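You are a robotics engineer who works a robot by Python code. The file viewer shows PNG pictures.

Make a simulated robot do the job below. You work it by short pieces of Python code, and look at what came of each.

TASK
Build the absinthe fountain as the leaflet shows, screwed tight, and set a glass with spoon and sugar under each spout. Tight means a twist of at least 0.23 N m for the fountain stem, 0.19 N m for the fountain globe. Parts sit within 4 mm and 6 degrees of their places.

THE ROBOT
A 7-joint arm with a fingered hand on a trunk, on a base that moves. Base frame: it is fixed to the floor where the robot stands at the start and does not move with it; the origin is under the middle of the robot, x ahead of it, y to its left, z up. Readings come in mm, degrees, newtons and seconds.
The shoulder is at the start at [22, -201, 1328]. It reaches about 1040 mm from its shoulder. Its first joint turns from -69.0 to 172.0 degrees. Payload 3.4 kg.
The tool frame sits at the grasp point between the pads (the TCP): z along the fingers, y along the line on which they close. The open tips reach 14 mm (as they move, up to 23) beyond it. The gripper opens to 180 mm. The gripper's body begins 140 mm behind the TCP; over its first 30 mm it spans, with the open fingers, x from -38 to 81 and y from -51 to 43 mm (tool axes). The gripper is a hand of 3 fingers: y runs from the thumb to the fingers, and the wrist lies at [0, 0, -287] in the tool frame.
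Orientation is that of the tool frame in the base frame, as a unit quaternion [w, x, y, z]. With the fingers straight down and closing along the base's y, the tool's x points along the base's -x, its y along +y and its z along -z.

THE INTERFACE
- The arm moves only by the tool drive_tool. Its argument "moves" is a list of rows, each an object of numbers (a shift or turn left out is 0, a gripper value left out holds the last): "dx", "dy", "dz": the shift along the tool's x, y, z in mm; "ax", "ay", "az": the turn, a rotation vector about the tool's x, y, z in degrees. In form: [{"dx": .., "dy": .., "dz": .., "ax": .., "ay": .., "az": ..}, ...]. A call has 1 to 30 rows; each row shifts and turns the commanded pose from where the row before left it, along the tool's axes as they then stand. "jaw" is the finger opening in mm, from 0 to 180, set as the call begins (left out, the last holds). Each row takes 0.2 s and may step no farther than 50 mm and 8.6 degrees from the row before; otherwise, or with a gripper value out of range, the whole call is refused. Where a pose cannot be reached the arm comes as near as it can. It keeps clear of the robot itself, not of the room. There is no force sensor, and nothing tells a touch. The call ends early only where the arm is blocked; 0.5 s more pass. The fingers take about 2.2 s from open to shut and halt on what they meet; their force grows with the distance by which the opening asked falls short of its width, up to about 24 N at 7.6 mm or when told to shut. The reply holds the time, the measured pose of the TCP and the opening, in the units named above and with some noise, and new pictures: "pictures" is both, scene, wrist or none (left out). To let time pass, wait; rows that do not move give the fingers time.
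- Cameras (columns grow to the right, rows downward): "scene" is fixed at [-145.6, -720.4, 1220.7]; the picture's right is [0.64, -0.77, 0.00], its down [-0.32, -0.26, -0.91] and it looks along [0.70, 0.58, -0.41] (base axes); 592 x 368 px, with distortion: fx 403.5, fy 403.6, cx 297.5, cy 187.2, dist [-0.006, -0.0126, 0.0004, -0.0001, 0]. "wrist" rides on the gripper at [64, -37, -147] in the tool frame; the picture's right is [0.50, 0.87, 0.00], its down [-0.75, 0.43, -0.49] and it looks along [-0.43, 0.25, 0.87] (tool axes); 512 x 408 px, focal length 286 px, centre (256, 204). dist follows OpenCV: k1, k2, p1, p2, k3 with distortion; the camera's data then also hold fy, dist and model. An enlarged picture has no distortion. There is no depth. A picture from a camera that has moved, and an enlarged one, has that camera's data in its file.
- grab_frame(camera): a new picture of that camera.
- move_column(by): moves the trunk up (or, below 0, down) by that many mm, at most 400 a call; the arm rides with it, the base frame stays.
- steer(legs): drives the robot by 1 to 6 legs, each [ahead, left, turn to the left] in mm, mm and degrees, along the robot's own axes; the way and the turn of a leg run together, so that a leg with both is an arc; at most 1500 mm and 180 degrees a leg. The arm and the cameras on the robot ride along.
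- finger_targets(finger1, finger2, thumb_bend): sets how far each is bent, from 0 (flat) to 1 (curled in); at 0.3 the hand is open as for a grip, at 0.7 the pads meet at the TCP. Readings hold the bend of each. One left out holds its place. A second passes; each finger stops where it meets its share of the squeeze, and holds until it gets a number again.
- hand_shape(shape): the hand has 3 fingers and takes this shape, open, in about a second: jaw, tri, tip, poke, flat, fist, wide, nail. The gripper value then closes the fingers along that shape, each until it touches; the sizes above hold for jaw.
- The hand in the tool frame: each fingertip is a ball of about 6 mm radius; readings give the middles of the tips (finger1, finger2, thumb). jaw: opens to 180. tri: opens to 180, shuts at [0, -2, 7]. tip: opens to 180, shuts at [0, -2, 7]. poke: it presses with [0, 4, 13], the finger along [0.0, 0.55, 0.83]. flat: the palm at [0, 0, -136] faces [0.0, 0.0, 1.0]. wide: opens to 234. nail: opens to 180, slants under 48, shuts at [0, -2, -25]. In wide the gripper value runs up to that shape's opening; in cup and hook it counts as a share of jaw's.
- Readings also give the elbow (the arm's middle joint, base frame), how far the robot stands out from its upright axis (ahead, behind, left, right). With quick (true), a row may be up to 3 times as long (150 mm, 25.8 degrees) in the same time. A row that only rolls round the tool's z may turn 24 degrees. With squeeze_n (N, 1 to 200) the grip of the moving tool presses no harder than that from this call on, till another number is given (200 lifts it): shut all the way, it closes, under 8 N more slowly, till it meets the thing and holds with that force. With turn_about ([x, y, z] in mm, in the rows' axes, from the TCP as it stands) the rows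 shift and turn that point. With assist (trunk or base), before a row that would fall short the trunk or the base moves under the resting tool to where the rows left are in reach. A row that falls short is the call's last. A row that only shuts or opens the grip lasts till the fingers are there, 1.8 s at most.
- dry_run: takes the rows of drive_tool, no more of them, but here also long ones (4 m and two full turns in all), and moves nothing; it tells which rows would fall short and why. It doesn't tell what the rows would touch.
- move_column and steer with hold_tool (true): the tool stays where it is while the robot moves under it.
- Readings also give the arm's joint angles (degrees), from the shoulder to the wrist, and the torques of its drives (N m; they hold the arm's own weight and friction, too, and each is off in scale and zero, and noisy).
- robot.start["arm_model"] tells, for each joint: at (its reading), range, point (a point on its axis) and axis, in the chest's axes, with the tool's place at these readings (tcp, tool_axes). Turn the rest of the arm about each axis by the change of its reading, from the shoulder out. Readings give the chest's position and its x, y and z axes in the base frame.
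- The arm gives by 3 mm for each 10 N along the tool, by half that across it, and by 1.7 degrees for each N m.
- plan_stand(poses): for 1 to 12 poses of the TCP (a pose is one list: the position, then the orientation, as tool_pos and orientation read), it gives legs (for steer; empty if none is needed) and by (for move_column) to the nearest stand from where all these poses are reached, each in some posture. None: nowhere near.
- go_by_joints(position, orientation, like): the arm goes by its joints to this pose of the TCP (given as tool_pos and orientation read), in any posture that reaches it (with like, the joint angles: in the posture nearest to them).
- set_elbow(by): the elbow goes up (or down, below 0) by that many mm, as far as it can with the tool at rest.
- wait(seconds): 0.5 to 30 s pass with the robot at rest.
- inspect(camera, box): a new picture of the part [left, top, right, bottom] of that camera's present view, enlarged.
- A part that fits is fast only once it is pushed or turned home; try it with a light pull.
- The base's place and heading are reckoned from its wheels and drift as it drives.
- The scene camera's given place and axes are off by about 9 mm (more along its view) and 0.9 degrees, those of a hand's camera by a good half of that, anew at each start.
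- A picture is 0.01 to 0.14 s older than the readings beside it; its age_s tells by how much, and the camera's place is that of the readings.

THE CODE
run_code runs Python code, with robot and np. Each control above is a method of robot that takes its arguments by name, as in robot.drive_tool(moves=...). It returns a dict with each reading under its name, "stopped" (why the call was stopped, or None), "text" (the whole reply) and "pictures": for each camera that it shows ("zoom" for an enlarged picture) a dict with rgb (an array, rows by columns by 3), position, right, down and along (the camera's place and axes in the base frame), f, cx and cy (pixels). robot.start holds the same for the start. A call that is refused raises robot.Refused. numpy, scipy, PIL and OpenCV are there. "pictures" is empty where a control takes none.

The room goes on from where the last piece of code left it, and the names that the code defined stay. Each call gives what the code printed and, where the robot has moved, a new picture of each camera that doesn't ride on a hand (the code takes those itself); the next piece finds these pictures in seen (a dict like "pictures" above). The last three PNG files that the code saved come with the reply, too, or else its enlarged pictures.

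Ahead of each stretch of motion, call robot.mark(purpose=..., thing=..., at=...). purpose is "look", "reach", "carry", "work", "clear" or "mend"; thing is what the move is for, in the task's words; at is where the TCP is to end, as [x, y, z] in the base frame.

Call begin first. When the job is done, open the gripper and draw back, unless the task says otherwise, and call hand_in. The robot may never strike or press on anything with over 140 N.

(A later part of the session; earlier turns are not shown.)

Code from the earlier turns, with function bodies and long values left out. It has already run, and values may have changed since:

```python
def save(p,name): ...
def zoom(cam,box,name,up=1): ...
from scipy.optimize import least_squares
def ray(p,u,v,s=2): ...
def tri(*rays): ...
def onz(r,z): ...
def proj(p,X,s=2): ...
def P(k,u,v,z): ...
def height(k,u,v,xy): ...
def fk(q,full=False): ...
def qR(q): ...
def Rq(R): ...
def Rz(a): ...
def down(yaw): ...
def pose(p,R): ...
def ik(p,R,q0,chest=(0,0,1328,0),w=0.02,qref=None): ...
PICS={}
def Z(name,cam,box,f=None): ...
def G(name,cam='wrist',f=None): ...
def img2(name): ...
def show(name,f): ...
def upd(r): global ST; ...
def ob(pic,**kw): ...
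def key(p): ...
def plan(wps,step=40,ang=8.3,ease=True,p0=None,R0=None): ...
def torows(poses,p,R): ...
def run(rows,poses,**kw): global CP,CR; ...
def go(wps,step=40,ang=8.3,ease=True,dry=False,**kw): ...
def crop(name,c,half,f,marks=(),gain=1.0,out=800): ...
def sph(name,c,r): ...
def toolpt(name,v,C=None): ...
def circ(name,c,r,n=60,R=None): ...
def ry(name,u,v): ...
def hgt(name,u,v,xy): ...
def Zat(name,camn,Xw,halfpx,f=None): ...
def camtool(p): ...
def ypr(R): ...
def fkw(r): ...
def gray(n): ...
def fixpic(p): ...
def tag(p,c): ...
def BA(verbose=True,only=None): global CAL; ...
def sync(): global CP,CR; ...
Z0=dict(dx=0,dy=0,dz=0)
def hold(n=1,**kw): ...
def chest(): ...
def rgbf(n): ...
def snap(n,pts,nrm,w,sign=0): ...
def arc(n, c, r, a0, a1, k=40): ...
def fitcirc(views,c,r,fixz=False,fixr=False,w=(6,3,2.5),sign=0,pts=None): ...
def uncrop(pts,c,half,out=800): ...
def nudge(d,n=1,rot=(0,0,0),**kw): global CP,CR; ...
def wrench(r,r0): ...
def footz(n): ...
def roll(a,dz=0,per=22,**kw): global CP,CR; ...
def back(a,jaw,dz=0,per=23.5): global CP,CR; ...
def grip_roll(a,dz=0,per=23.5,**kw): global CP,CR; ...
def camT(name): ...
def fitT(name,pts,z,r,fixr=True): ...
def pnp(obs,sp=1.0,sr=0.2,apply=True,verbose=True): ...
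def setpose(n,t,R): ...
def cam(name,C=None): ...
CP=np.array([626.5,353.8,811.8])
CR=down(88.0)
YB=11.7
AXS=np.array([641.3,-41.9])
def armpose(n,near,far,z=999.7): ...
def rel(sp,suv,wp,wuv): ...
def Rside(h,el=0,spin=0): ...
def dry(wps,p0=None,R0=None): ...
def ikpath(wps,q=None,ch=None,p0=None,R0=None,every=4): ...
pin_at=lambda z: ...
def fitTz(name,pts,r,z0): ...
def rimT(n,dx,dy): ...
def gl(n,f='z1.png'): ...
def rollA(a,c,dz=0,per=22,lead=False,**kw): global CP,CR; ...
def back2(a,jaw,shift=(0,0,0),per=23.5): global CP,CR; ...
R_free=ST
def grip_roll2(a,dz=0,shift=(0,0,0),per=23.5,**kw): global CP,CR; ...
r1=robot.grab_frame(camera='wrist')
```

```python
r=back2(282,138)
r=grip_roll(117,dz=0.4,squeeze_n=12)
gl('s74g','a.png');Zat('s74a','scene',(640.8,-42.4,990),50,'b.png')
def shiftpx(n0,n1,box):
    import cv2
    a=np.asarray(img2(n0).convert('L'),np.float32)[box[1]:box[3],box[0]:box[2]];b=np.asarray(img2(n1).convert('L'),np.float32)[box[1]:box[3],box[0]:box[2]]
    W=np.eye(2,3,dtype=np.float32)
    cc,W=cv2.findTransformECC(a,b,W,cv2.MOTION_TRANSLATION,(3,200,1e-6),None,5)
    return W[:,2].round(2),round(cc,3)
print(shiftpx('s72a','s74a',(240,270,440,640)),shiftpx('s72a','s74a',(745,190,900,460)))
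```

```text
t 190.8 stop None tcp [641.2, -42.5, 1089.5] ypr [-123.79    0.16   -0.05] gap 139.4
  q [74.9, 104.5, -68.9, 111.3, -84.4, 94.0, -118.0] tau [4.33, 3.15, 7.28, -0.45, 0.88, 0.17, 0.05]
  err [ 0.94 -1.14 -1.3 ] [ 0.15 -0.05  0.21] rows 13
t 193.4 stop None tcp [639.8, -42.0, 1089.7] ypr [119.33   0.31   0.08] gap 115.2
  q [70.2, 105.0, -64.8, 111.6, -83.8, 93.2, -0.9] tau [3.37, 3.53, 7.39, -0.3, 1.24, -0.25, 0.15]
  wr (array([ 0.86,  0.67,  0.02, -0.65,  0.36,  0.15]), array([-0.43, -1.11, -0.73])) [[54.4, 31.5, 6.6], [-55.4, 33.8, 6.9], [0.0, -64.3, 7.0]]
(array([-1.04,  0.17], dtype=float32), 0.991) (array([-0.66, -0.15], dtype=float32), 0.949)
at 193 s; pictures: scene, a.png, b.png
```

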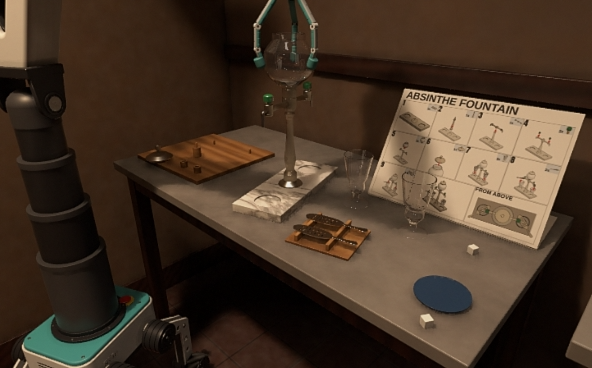

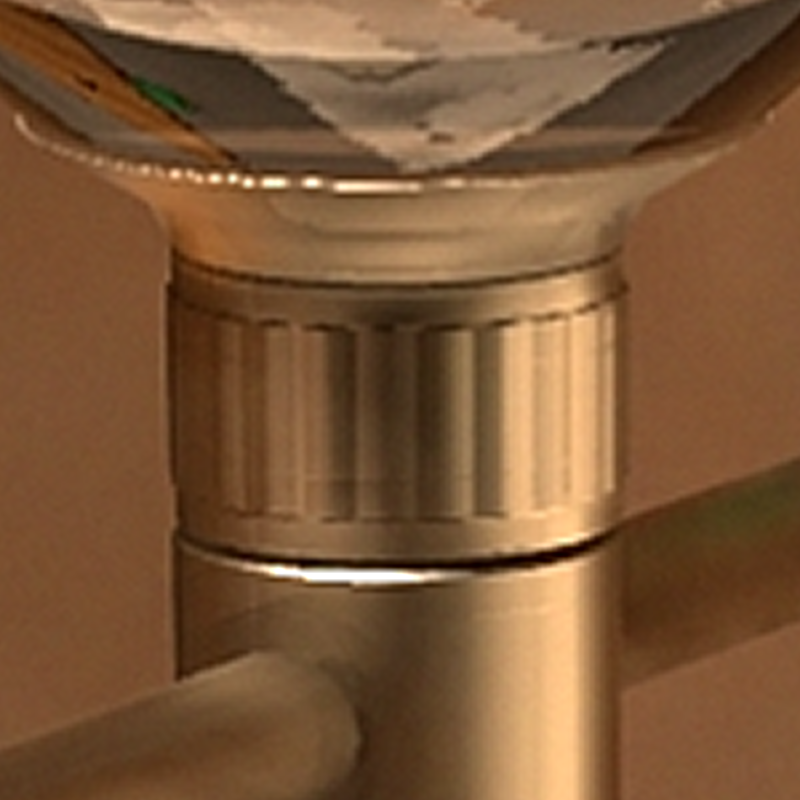

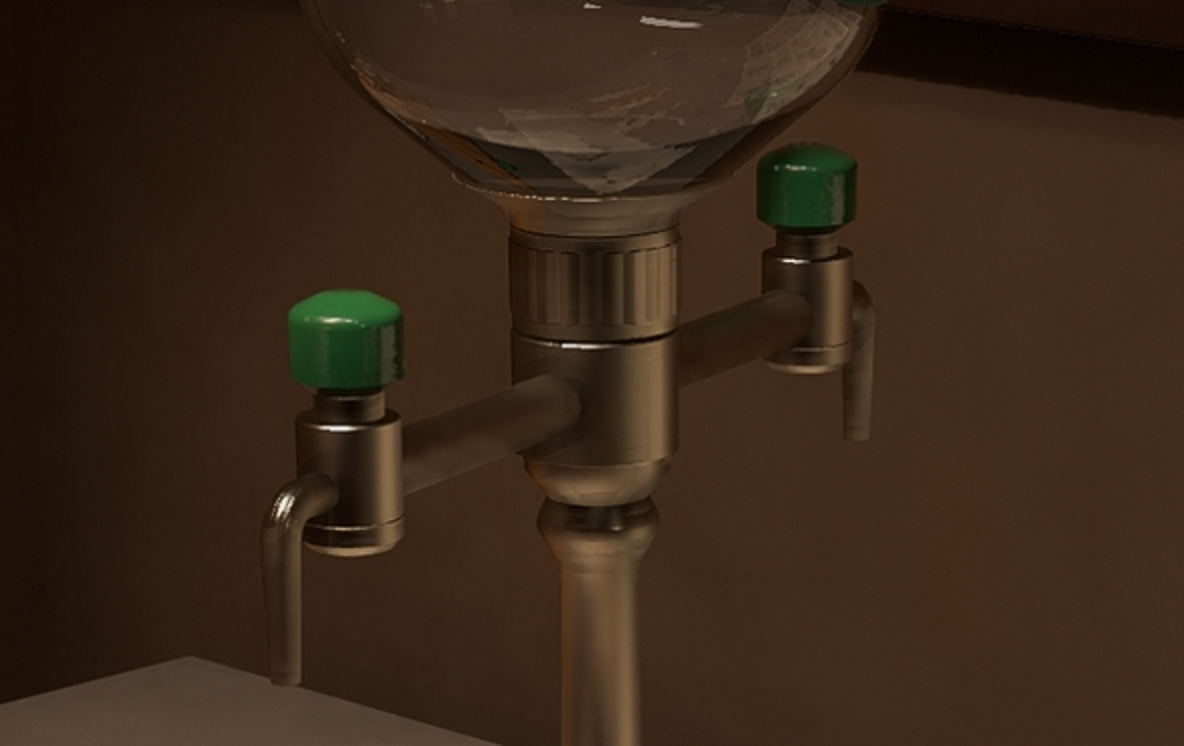

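```python
Zat('s74b','scene',(641,-42,765),70)
LOG=[];tot=0
def stepg(a,i):
    global tot
    r=roll(a,dz=a*1.25/360);tot+=a
    Zat(f's75a{i}','scene',(640.8,-42.4,990),50);Zat(f's75b{i}','scene',(641,-42,765),70)
    n=shiftpx('s74a',f's75a{i}',(240,270,440,640))[0];f=shiftpx('s74a',f's75a{i}',(745,190,900,460))[0];b=shiftpx('s74b',f's75b{i}',(100,380,560,700))[0]
    LOG.append((tot,r['joint torques'][6],n,f,b));print('>>',LOG[-1]);return r['joint torques'][6],n[0]-f[0]
for i in range(4):
    t7,d=stepg(20,i)
    if t7>0.25 or abs(d)>3: break
gl('s75g','a.png');show(f's75a{i}','b.png');show(f's75b{i}','c.png')
```

```text
t 194.2 stop None tcp [639.5, -42.2, 1089.6] ypr [99.17  0.24  0.1 ] gap 115.4
  q [68.8, 105.1, -63.7, 111.5, -83.5, 93.0, 19.2] tau [3.52, 3.9, 7.22, -0.49, 1.37, -0.35, 0.14]
  wr (array([ 1.65,  1.87,  0.5 , -1.18,  0.6 ,  0.14]), array([-0.51, -1.46, -0.74])) [[54.4, 31.5, 6.6], [-57.0, 32.5, 7.2], [0.1, -65.2, 7.5]]
>> (20, 0.14, array([-0.26,  0.17], dtype=float32), array([-0.22, -0.09], dtype=float32), array([ 0.  , -0.01], dtype=float32))
t 194.8 stop None tcp [639.3, -41.7, 1089.5] ypr [79.38  0.    0.  ] gap 115.4
  q [71.0, 104.9, -65.9, 111.6, -83.9, 93.1, 39.1] tau [3.72, 3.58, 7.46, -0.54, 1.3, -0.85, 0.33]
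  wr (array([ 0.94,  0.85,  1.15, -1.12,  0.84,  0.33]), array([-2.04, -2.16, -0.22])) [[54.4, 31.5, 6.6], [-56.3, 34.8, 7.0], [0.1, -65.2, 7.5]]
>> (40, 0.33, array([-0.07, -0.17], dtype=float32), array([0.05, 0.06], dtype=float32), array([-0.02, -0.02], dtype=float32))
at 195 s; pictures: scene, a.png, b.png, c.png
```

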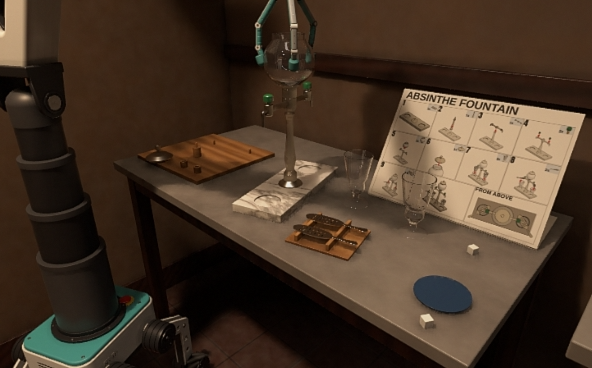

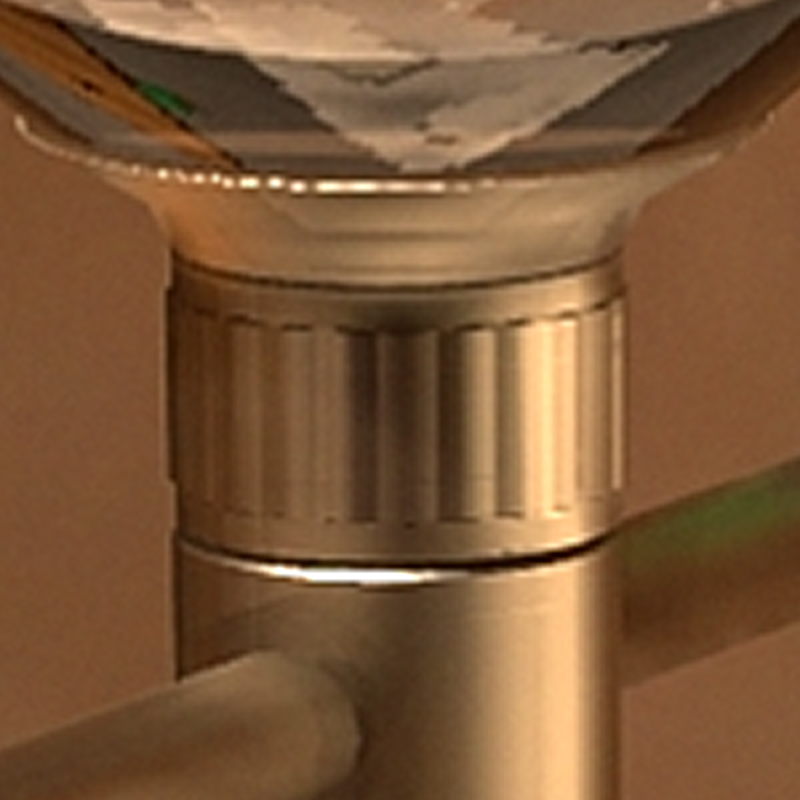

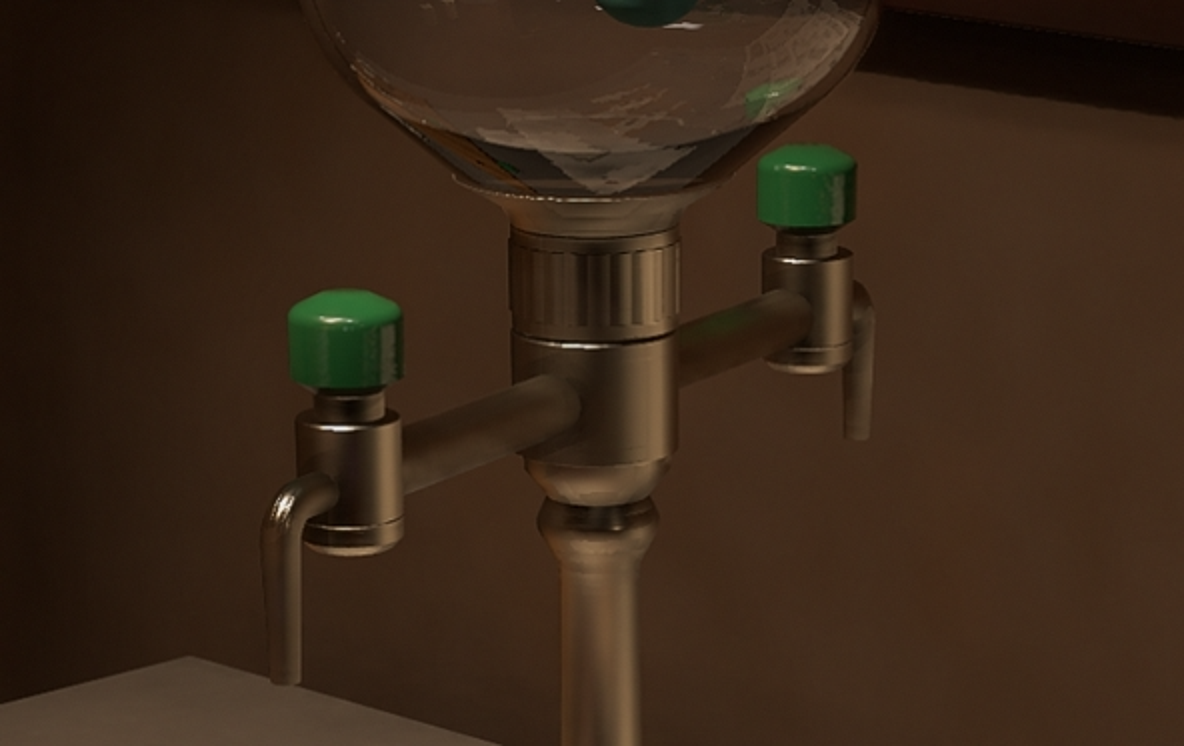

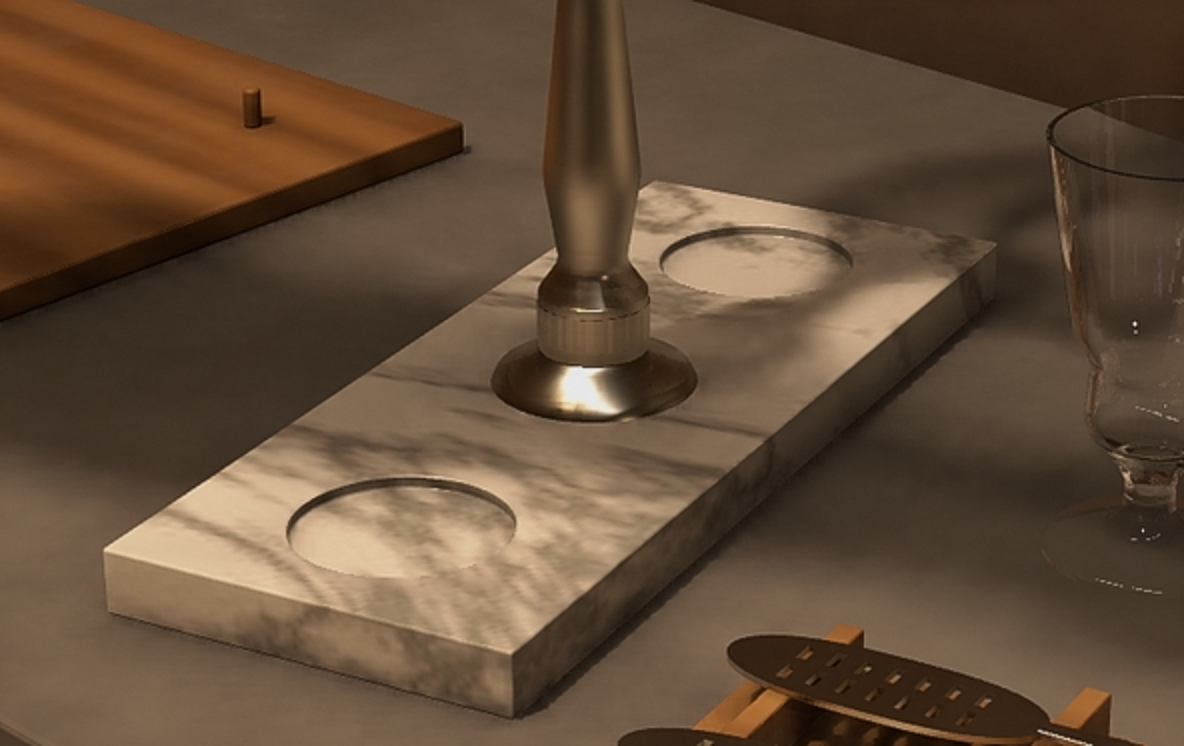

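```python
Zat('s75f','scene',(641,-42,785),49)
t7,d=stepg(7,5)
Zat('s76f','scene',(641,-42,785),49)
gl('s76g','a.png');crop('s75f',(596,372),110,'b.png',gain=1.8);crop('s76f',(596,372),110,'c.png',gain=1.8)
```

```text
t 195.6 stop None tcp [639.7, -40.9, 1088.7] ypr [72.27  0.09  0.07] gap 115.4
  q [70.5, 104.7, -65.4, 111.5, -83.9, 93.2, 46.1] tau [3.86, 3.78, 7.16, -0.22, 1.4, -0.88, 0.47]
  wr (array([ 2.81,  0.61,  1.95, -1.2 ,  1.33,  0.47]), array([-1.84, -2.59,  0.27])) [[54.4, 31.5, 6.6], [-56.3, 34.8, 7.0], [0.1, -65.2, 7.5]]
>> (47, 0.47, array([-0.11, -0.21], dtype=float32), array([0.04, 0.04], dtype=float32), array([-0.  , -0.04], dtype=float32))
at 196 s; pictures: scene, a.png, b.png, c.png
```

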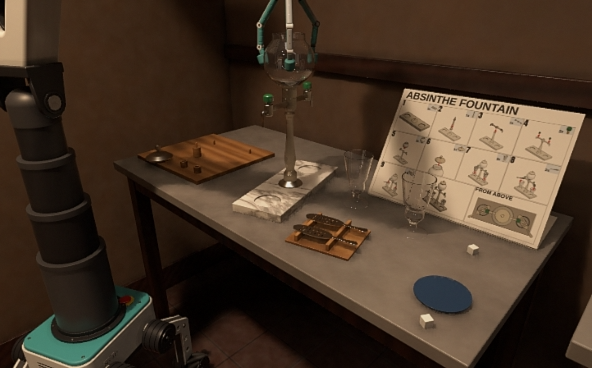

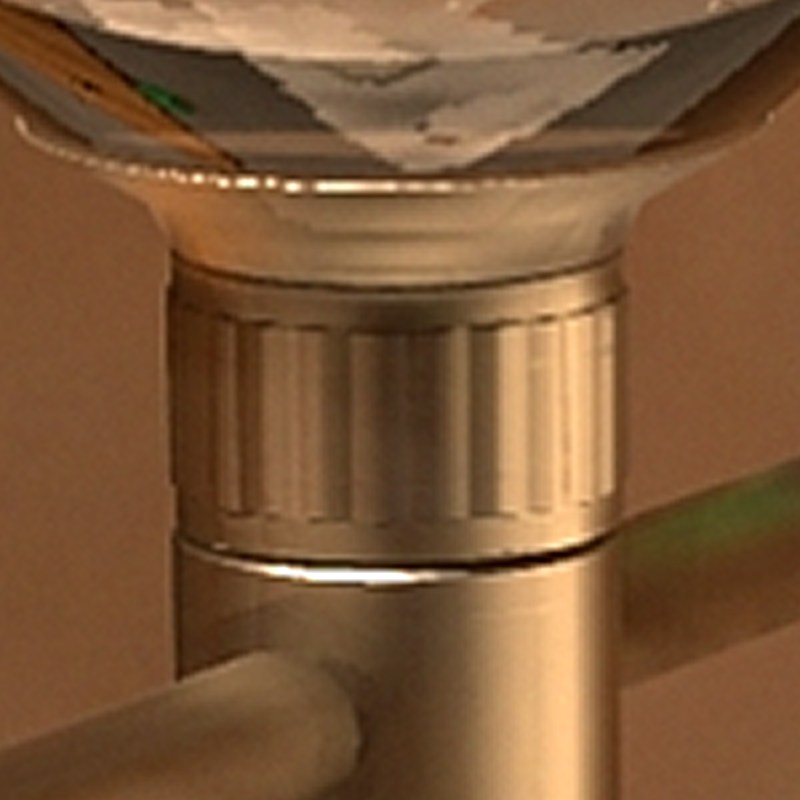

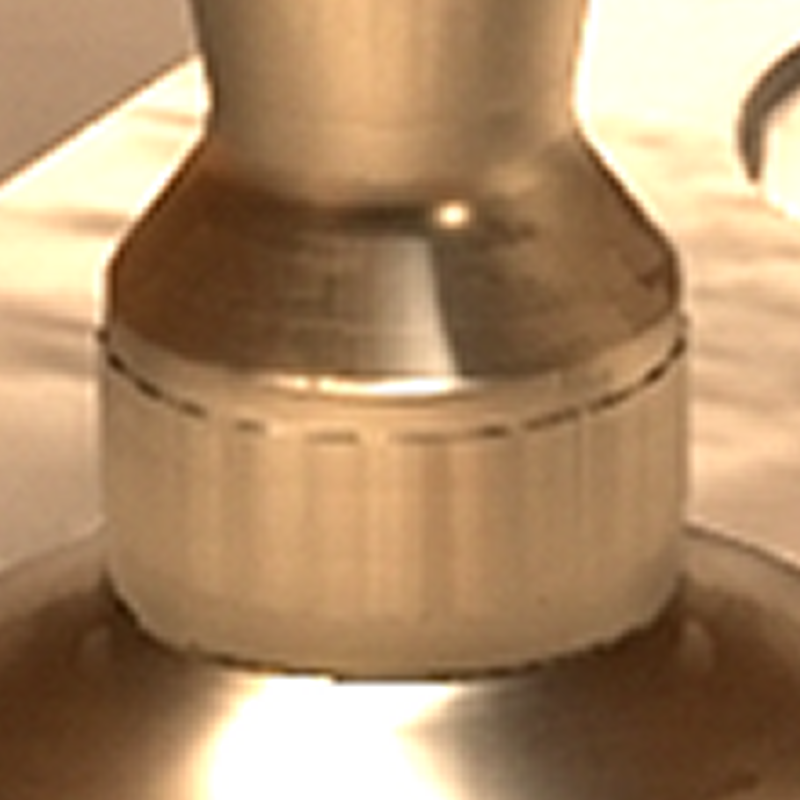

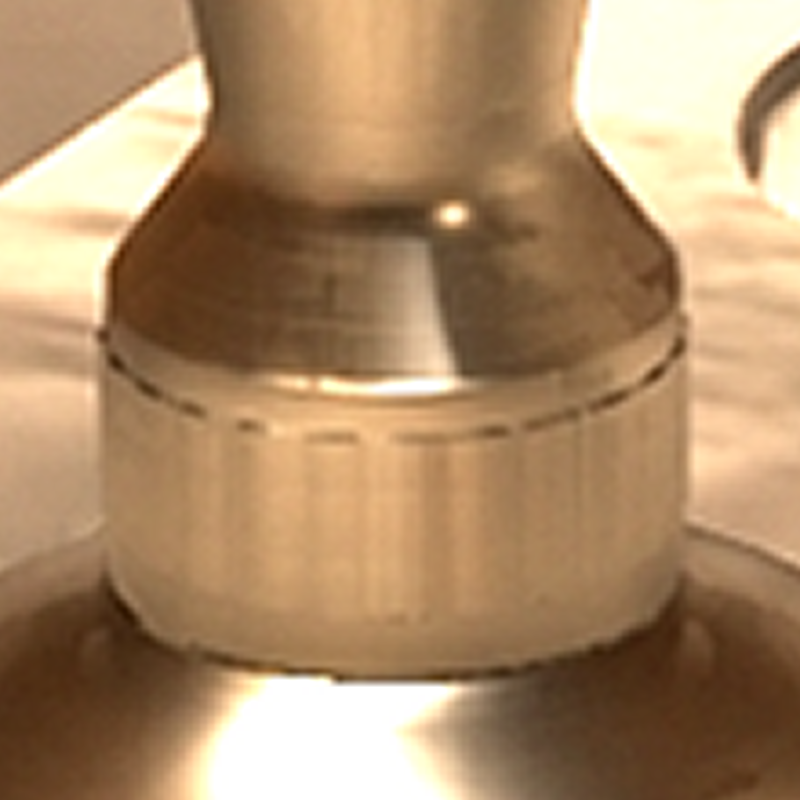

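```python
for i in range(2):
    r=robot.wait(seconds=0.5);print(r['joint torques'],r['joint angles'][6])
upd(r)
G('w77full','wrist','a.png')
Zat('s77lid','scene',(525,422,775),49,'b.png')
print([k for k in PICS])
```

```text
[4.2, 3.8, 7.36, -0.31, 1.36, -0.92, 0.4] 46.1
[4.33, 3.86, 7.23, -0.45, 1.41, -0.98, 0.41] 46.1
t 196.6 stop None tcp [639.6, -41.1, 1088.7] ypr [72.27  0.09  0.07] gap 115.5
  q [70.5, 104.7, -65.4, 111.5, -83.9, 93.3, 46.1] tau [4.33, 3.86, 7.23, -0.45, 1.41, -0.98, 0.41]
['s0tray', 's0tray2', 's0base', 's0spoons', 's0stem', 's0sugar', 's0glass', 's0room', 'w0base', 'w0spoons', 'w0leaf', 'w0room', 'w0sugar', 'w0glass', 's0hand', 'w0full', 's0full', 'w0cubeA', 'w0cubeB', 'w1full', 'w1base', 'w1tray', 'w1stud', 'w1globe', 'w1leaf', 's1hand', 'w2full', 'w2a', 'w2b', 'w2c', 'w2d', 'w2taps', 'w3full', 'w3stem', 's3stem', 'w3a', 'w3b', 'w3c', 'w4full', 'w4stem', 'w5full', 'w5stem', 's5stem', 'w6full', 'w6stem', 's6stem', 'w7full', 'w7stem', 's7stem', 'w7a', 'w7b', 'w7c', 's7top', 'w8full', 'w8stem', 's8stem', 'w9full', 'w9stem', 's9stem', 's10', 'w10stem', 's11', 's12', 's13', 's14', 'w14full', 'w15full', 'w15stem', 's15', 's16', 's17', 's18', 's19', 'w19full', 'w19stem', 'w20stem', 's20', 'w21stem', 's21', 'w22stem', 's21top', 'w23full', 's23', 'w24full', 'w24hub', 's24hub', 'w25hub', 's25hub', 'w26hub', 'w27hub', 's27hub', 'w28full', 'w28hub', 's28hub', 'w28a', 'w28h1', 'w28h2', 'w28globe', 'w28tray', 'w29full', 'w29a', 's29hub', 'w30full', 's30hub', 's31hub', 's32hub', 'w33full', 'w33tap', 's33tap', 's33hub', 'w33A', 'w34full', 'w34tap', 's34tap', 'w35tap', 's35tap', 'w36tap', 's36tap', 'w37full', 'w37tap', 's37tap', 'w38tap', 's38tap', 's39tap', 's40tap', 's41tap', 's42tap', 's43tap', 'w44full', 'w44tap', 'w45full', 's45tap', 'w46full', 's46tap',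 'w47full', 'w47tap', 's47tap', 'w48tap', 's48tap', 'w49tap', 's49tap', 'w50full', 'w50tap', 's50tap', 'w50hub', 'w50pin', 'w51full', 'w51pin', 'w51hub', 's51tap', 'w52full', 'w52pin', 'w52hub', 'w53pin', 'w54full', 'w54pin', 's55hub', 'w56full', 'w56globe', 'w57full', 'w57globe', 's57globe', 'w58globe', 's58globe', 'w59full', 'w59globe', 's59hub', 's59globe', 'w59tap', 'w59rack', 'w59c', 'w60full', 'w60tap', 'w60globe', 's60hub', 's61', 's62', 's63', 'w63full', 'w63globe', 's64', 'w64full', 'w65full', 'w65globe', 's65', 's70full', 'w70full', 's70g', 's71g', 'w71full', 's72g', 'w72full', 's72a', 's73g', 'w73full', 's74g', 's74a', 's74b', 's75a0', 's75b0', 's75a1', 's75b1', 's75g', 's75f', 's75a5', 's75b5', 's76f', 's76g', 'w77full', 's77lid']
at 197 s; pictures: scene, a.png, b.png
```

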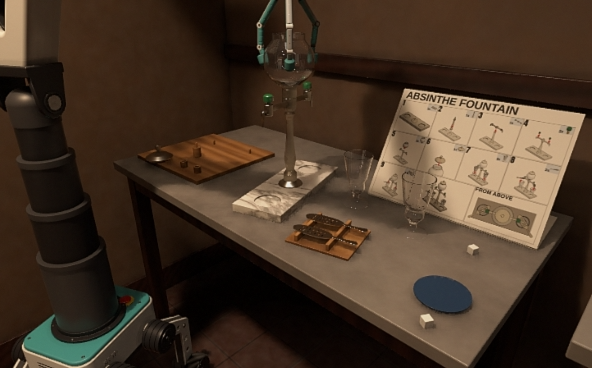

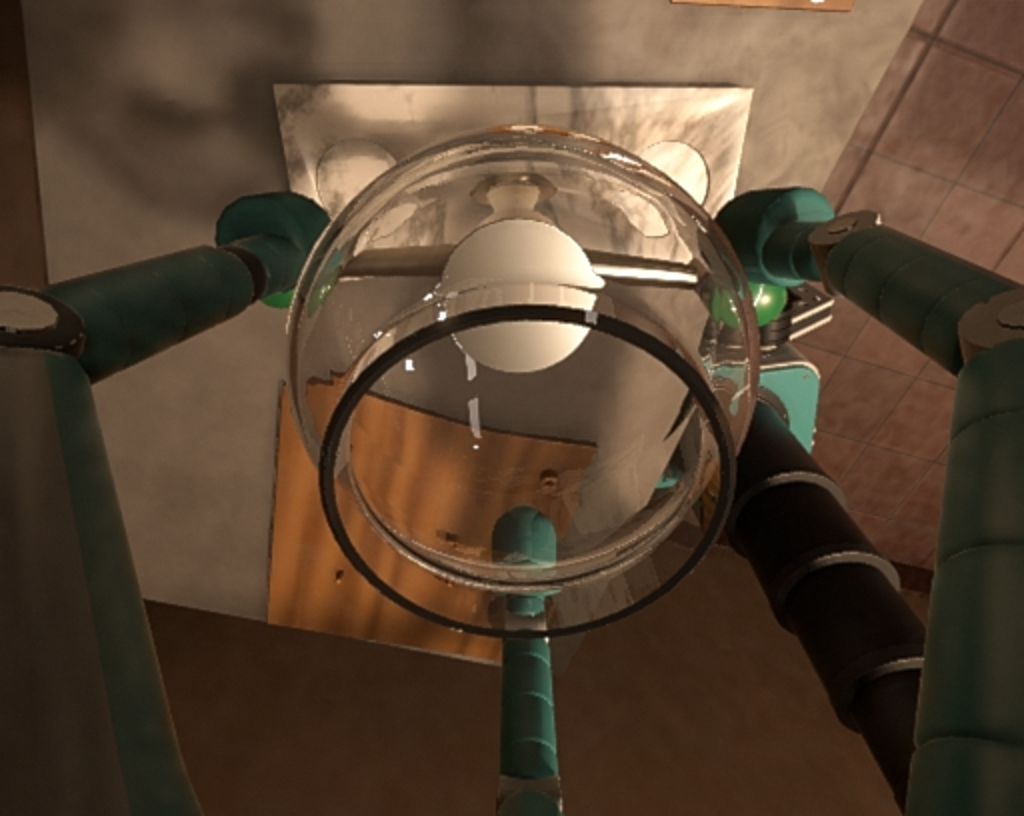

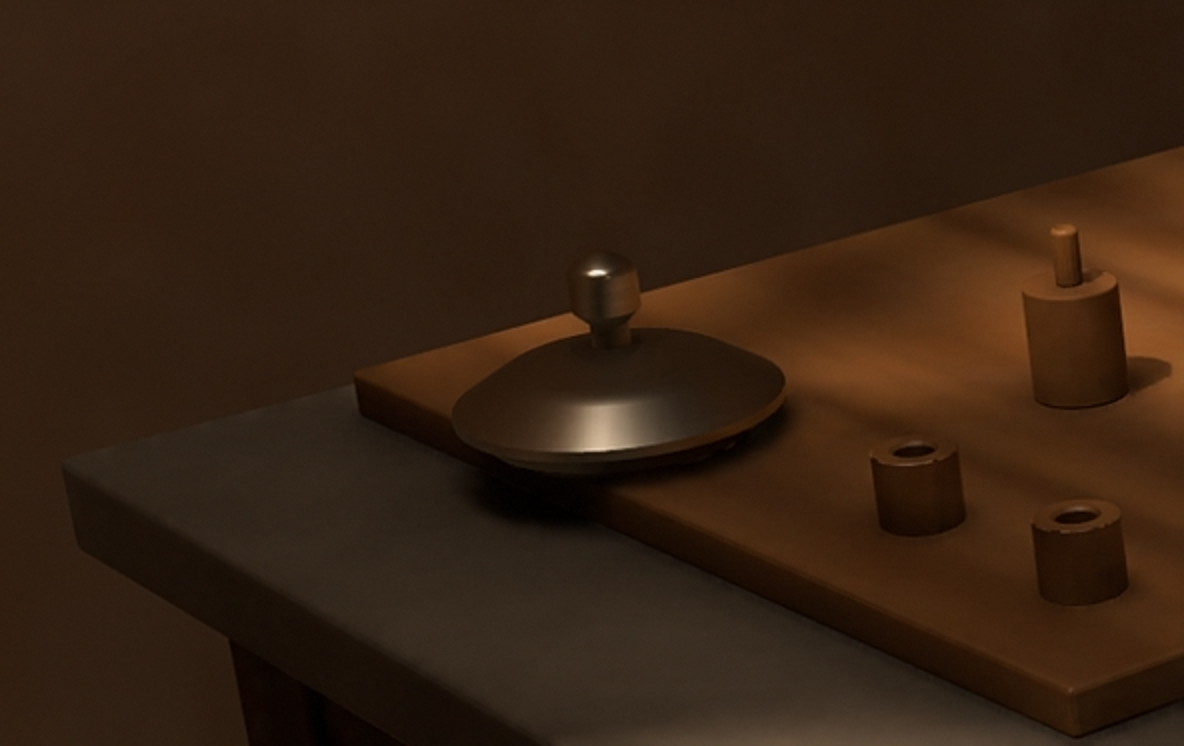

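```python
t7,d=stepg(4,6)
r=robot.wait(seconds=0.5);print(r['joint torques']);upd(r)
Zat('s78f','scene',(641,-42,785),49)
gl('s78g','a.png');crop('s78f',(596,372),110,'c.png',gain=1.8)
show('s75a6','b.png')
```

```text
t 197.3 stop None tcp [639.8, -41.4, 1088.7] ypr [68.72  0.09  0.06] gap 115.3
  q [70.1, 104.8, -65.3, 111.4, -83.7, 93.0, 49.6] tau [3.81, 4.15, 7.61, -1.0, 0.86, -0.91, 0.52]
  wr (array([ 0.8 ,  1.73,  1.21, -1.02,  1.06,  0.53]), array([-2.93, -0.89, -0.26])) [[54.4, 31.5, 6.6], [-56.3, 33.0, 6.5], [0.1, -65.2, 7.5]]
>> (51, 0.52, array([ 0.16, -0.21], dtype=float32), array([0.56, 0.07], dtype=float32), array([-0.01, -0.04], dtype=float32))
[4.23, 4.44, 7.38, -0.7, 0.93, -1.05, 0.47]
t 197.8 stop None tcp [639.9, -41.4, 1088.7] ypr [68.65  0.19  0.13] gap 115.3
  q [70.1, 104.8, -65.3, 111.3, -83.7, 93.1, 49.7] tau [4.23, 4.44, 7.38, -0.7, 0.93, -1.05, 0.47]
at 198 s; pictures: scene, a.png, c.png, b.png
```

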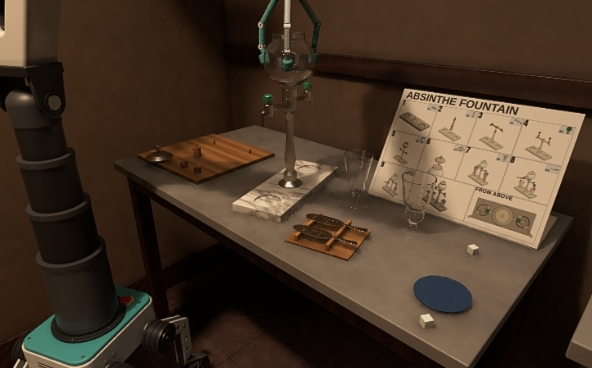

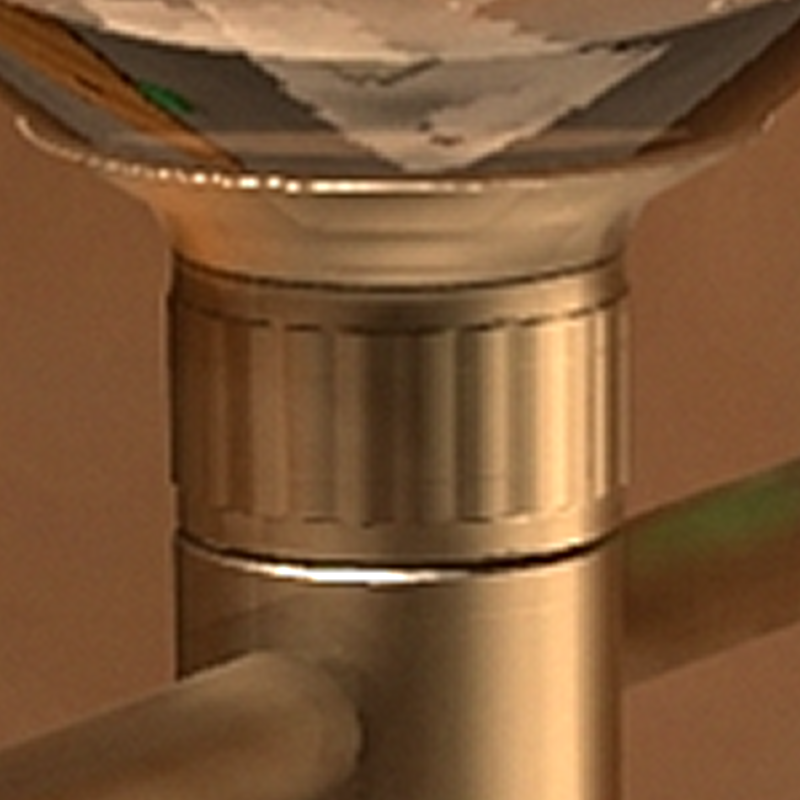

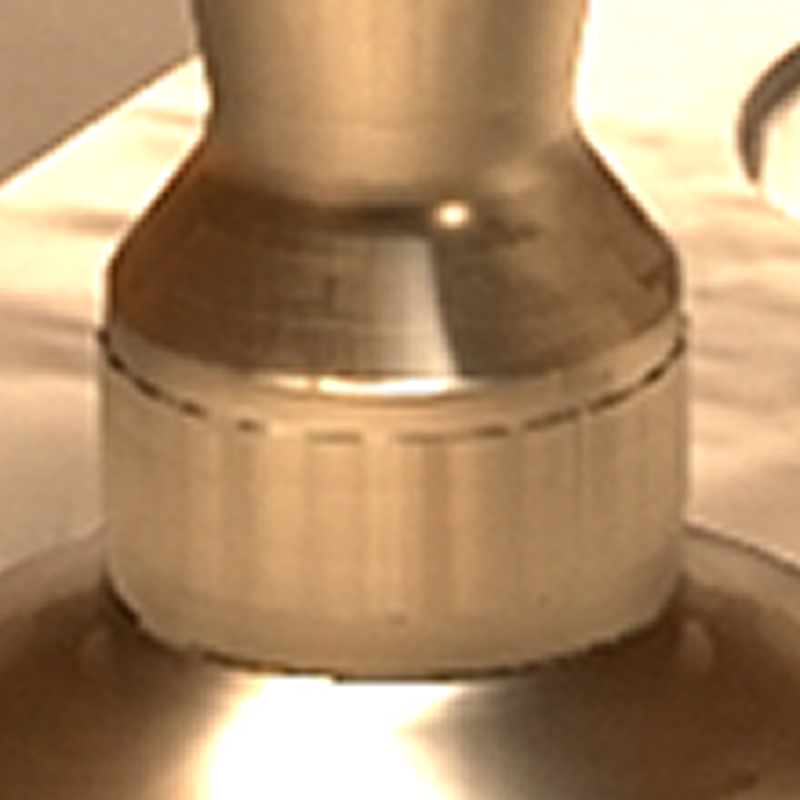

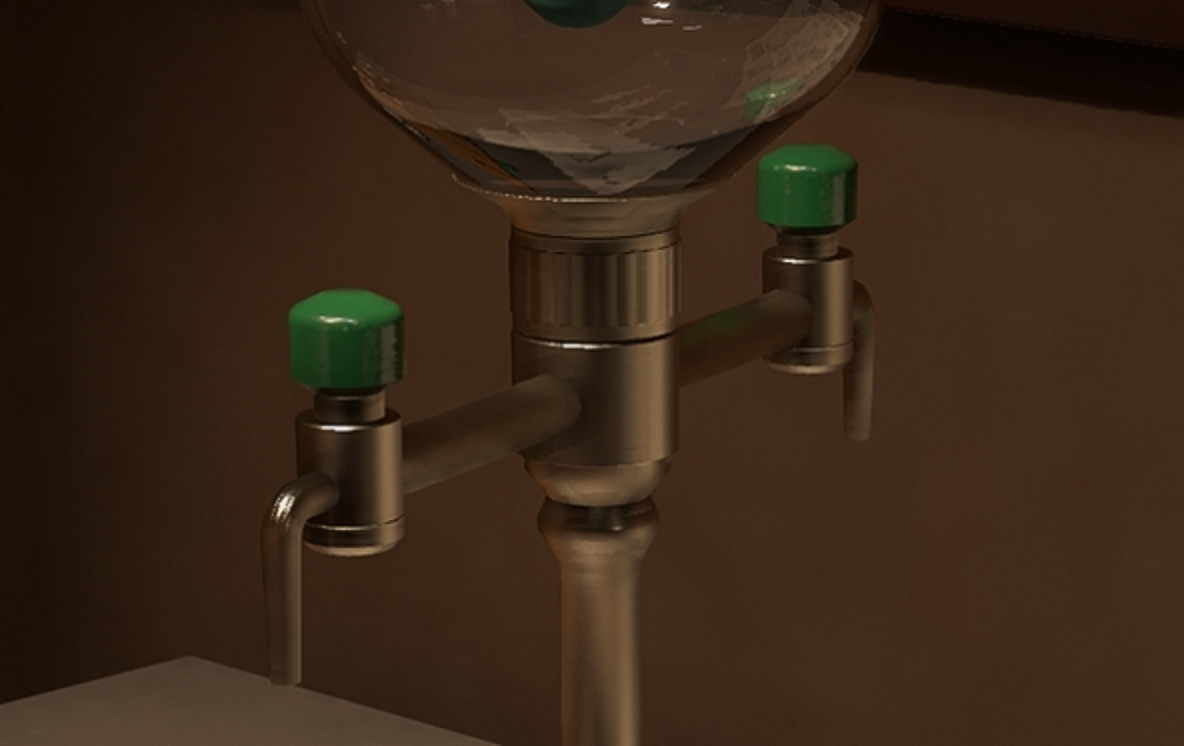

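```python
uB=np.array([np.cos(np.radians(YB)),np.sin(np.radians(YB))]);print(YB,AXS)
cands=[]
for n in PICS:
    try:
        c=cam(n);p=PICS[n];H,W=np.asarray(p['rgb']).shape[:2]
        out=[]
        for sg in(-1,1):
            Pw=np.r_[AXS+sg*113*uB,761.7];d=(Pw-c['position'])@c['along'];u=proj(c,Pw,1)
            if d>0 and 30<u[0]<W-30 and 30<u[1]<H-30: out.append((sg,round(c['f']/d*2,1)))
        if out and max(o[1] for o in out)>2.0: print(n,out)
    except Exception as e: print(n,e)
Zat('s79n','scene',np.r_[AXS-113*uB,761.7],49);Zat('s79f','scene',np.r_[AXS+113*uB,761.7],49)
for n,sg,f in(('s79n',-1,'a.png'),('s79f',1,'b.png')):
    c=np.r_[AXS+sg*113*uB,761.7];crop(n,proj(cam(n),c),220,f,marks=[circ(n,c,34)],gain=1.3)
```

```text
11.7 [641.3 -41.9]
s0base [(-1, np.float64(4.0)), (1, np.float64(3.4))]
w0base [(-1, np.float64(2.9)), (1, np.float64(2.4))]
w0glass [(1, np.float64(2.1))]
w1base [(1, np.float64(2.9))]
s7stem [(1, np.float64(4.0))]
w7a [(-1, np.float64(4.5))]
w7b [(1, np.float64(4.3))]
w8full [(-1, np.float64(2.1)), (1, np.float64(1.8))]
s8stem [(-1, np.float64(4.7)), (1, np.float64(4.0))]
w9full [(-1, np.float64(2.1)), (1, np.float64(1.9))]
s9stem [(-1, np.float64(4.7)), (1, np.float64(4.0))]
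s10 [(-1, np.float64(4.7)), (1, np.float64(4.0))]
s11 [(-1, np.float64(4.7)), (1, np.float64(4.0))]
s12 [(-1, np.float64(4.7)), (1, np.float64(4.0))]
s13 [(-1, np.float64(4.7)), (1, np.float64(4.0))]
s14 [(-1, np.float64(4.7)), (1, np.float64(4.0))]
w15full [(-1, np.float64(2.3)), (1, np.float64(1.8))]
w15stem [(1, np.float64(3.7))]
s15 [(-1, np.float64(4.7)), (1, np.float64(4.0))]
s16 [(-1, np.float64(4.7)), (1, np.float64(4.0))]
s17 [(-1, np.float64(4.7)), (1, np.float64(4.0))]
s18 [(-1, np.float64(4.7)), (1, np.float64(4.0))]
s19 [(-1, np.float64(4.7)), (1, np.float64(4.0))]
w19full [(-1, np.float64(2.3)), (1, np.float64(1.9))]
w19stem [(1, np.float64(3.9))]
w20stem [(1, np.float64(3.8))]
s20 [(-1, np.float64(4.7)), (1, np.float64(4.0))]
w21stem [(1, np.float64(3.8))]
s21 [(-1, np.float64(4.7)), (1, np.float64(4.0))]
w22stem [(1, np.float64(3.7))]
s23 [(-1, np.float64(4.7)), (1, np.float64(4.0))]
w28hub [(1, np.float64(3.6))]
w28a [(1, np.float64(4.2))]
s46tap [(-1, np.float64(4.7))]
s47tap [(-1, np.float64(4.7))]
s48tap [(-1, np.float64(4.7))]
s49tap [(-1, np.float64(4.7))]
w59tap [(-1, np.float64(7.4))]
w60tap [(-1, np.float64(7.5))]
s74b [(-1, np.float64(3.3)), (1, np.float64(2.8))]
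s75b0 [(-1, np.float64(3.3)), (1, np.float64(2.8))]
s75b1 [(-1, np.float64(3.3)), (1, np.float64(2.8))]
s75f [(-1, np.float64(4.8)), (1, np.float64(4.0))]
s75b5 [(-1, np.float64(3.3)), (1, np.float64(2.8))]
s76f [(-1, np.float64(4.8)), (1, np.float64(4.0))]
s75b6 [(-1, np.float64(3.3)), (1, np.float64(2.8))]
s78f [(-1, np.float64(4.8)), (1, np.float64(4.0))]
at 198 s; pictures: a.png, b.png
```

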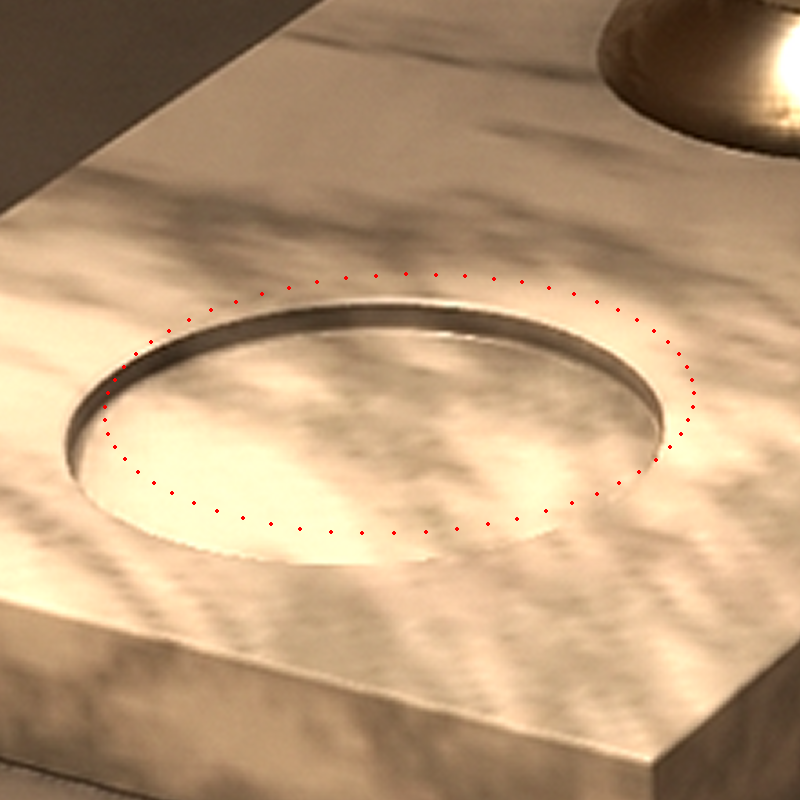

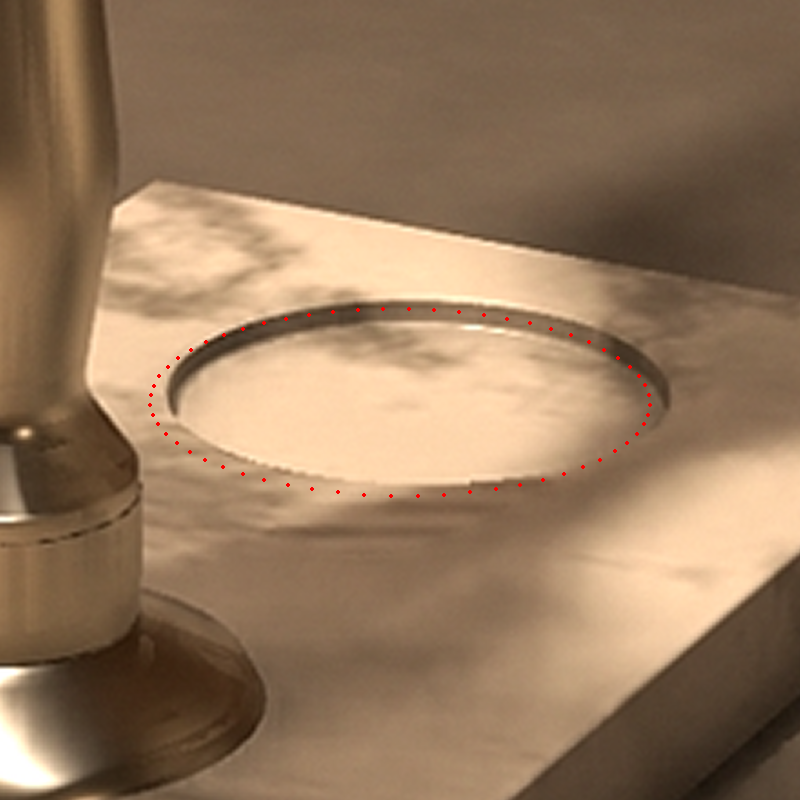

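```python
def circ_from(n,pts,z):
    Q=np.array([onz(ry(n,*q),z)[:2] for q in pts])
    s=least_squares(lambda x:np.linalg.norm(Q-x[:2],axis=1)-x[2],[*Q.mean(0),34]);return s.x,s.fun.std().round(2)
cn=proj(cam('s79n'),np.r_[AXS-113*uB,761.7]);cf=proj(cam('s79f'),np.r_[AXS+113*uB,761.7])
pn=uncrop([(66,445),(110,378),(230,325),(400,302),(560,330),(645,385),(664,425),(560,522),(350,565),(200,552),(90,497)],cn,220)
pf=uncrop([(168,395),(200,352),(300,313),(420,301),(560,320),(650,368),(669,400),(540,480),(400,487),(280,471),(190,432)],cf,220)
for n,p in(('s79n',pn),('s79f',pf)):
    x,e=circ_from(n,p,761.7);v=x[:2]-AXS;print(n,x,e,'along',v@uB,'side',np.cross(uB,v))
for n,sg,f in(('w60tap',-1,'a.png'),('w7a',-1,'b.png'),('w7b',1,'c.png')):
    c=np.r_[AXS+sg*119*uB,761.7];crop(n,proj(cam(n),c),300 if n=='w60tap' else 200,f,marks=[circ(n,c,34)],gain=1.1)
```

```text
s79n [522.17 -67.12  33.93] 0.42 along -121.76610958241933 side -0.5353362839041615
s79f [755.51 -19.41  33.98] 0.42 along 116.40186414282518 side -1.136908062580698
at 198 s; pictures: a.png, b.png, c.png
```

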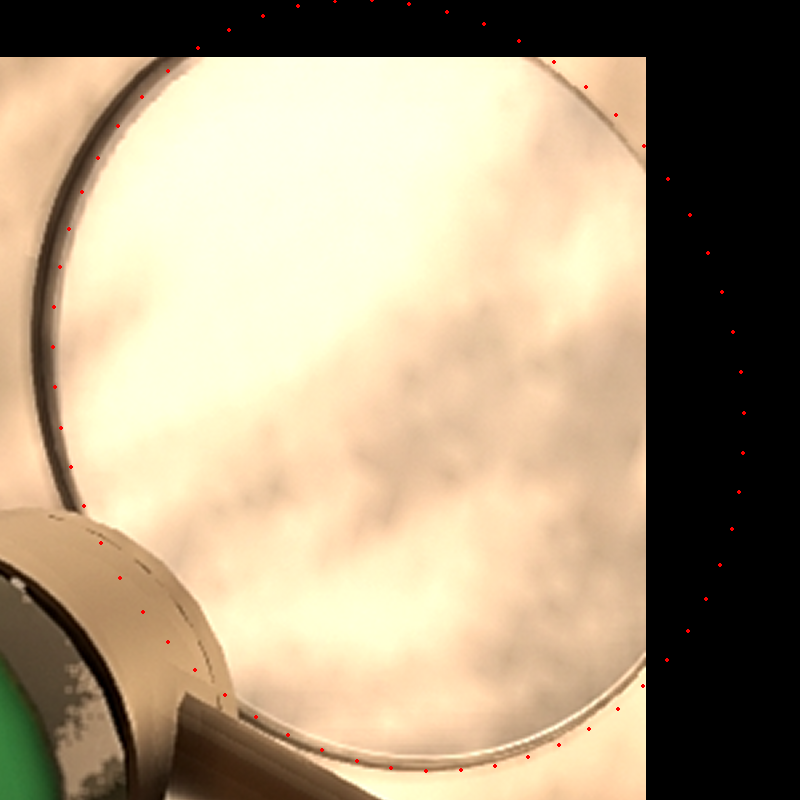

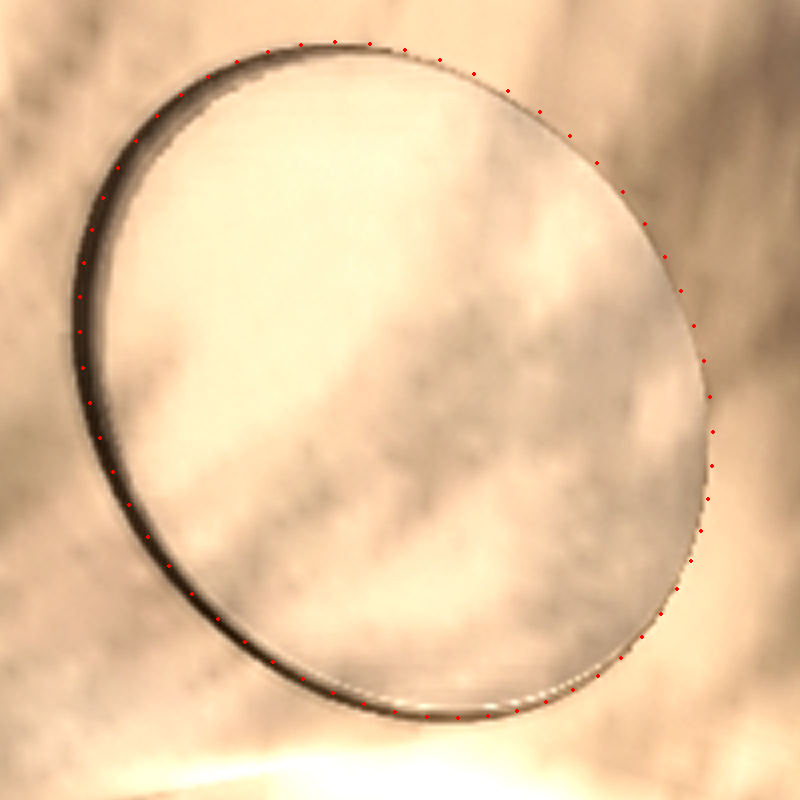

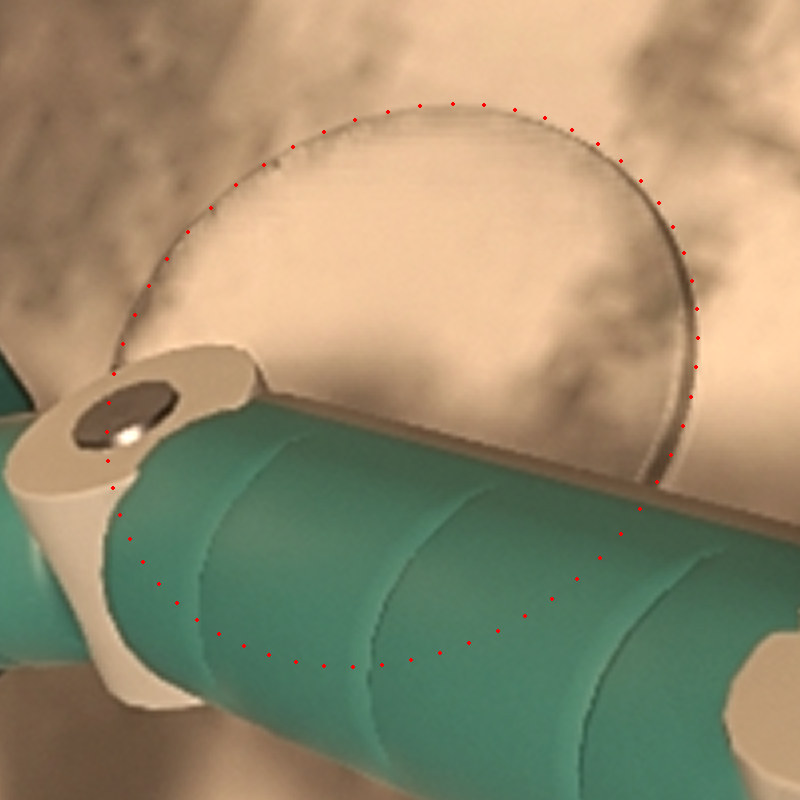

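```python
RN=np.r_[AXS-119.1*uB,758.7];RF=np.r_[AXS+119.1*uB,758.7];print(RN,RF)
def spouts(n,near,far,ax=(640.8,-42.4)):
    def f(x):
        u=np.array([np.cos(np.radians(x[0])),np.sin(np.radians(x[0]))])*x[1]
        return np.r_[proj(cam(n),np.r_[np.array(ax)-u,x[2]])-near,proj(cam(n),np.r_[np.array(ax)+u,x[2]])-far]
    s=least_squares(f,[10,118,950]);return s.x,s.fun
crop('s75a6',(286,670),30,'a.png',gain=2.5);crop('s75a6',(857,425),30,'b.png',gain=2.5)
print(spouts('s75a6',(286,681),(857,437)))
print(spouts('s75a6',(348,418),(807,254)))
print(proj(cam('s75a6'),np.array([640.8,-42.4,999.])))
for n in ['w2b','w3b','w24full','s24hub','w28tray','w2a','w2c','w3a','w3c','s0tray','s0tray2','w1tray']:
    c=cam(n);Pw=np.array([525,422,790.]);print(n,proj(c,Pw).round(0),round(c['f']/((Pw-c['position'])@c['along'])*2,1),c['position'].round(0))
```

```text
[524.67 -66.05 758.7 ] [757.93 -17.75 758.7 ]
(array([  9.61, 119.93, 951.63]), array([ 2.22,  0.45,  2.66, -0.61]))
(array([  9.69,  95.03, 998.9 ]), array([ 2.69,  0.53,  3.11, -0.69]))
[597.33 329.36]
w2b [465. 648.] 2.8 [ 633.   78. 1189.]
w3b [574. 591.] 4.9 [ 584.  327. 1182.]
w24full [659. 515.] 2.1 [ 669.  293. 1002.]
s24hub [140. 524.] 3.7 [-133. -708. 1213.]
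w28tray [1065.  442.] 2.2 [ 592.  -91. 1200.]
w2a [ 948. 1227.] 2.9 [ 633.   78. 1189.]
w2c [ -84. 1282.] 2.6 [ 633.   78. 1189.]
w3a [-845.  361.] 4.4 [ 584.  327. 1182.]
w3c [-238. -960.] 7.0 [ 584.  327. 1182.]
s0tray [278. 354.] 3.5 [-133. -708. 1213.]
s0tray2 [-139.  524.] 2.7 [-133. -708. 1213.]
w1tray [1076.  417.] 2.6 [ 654.  -97. 1178.]
at 198 s; pictures: a.png, b.png
```

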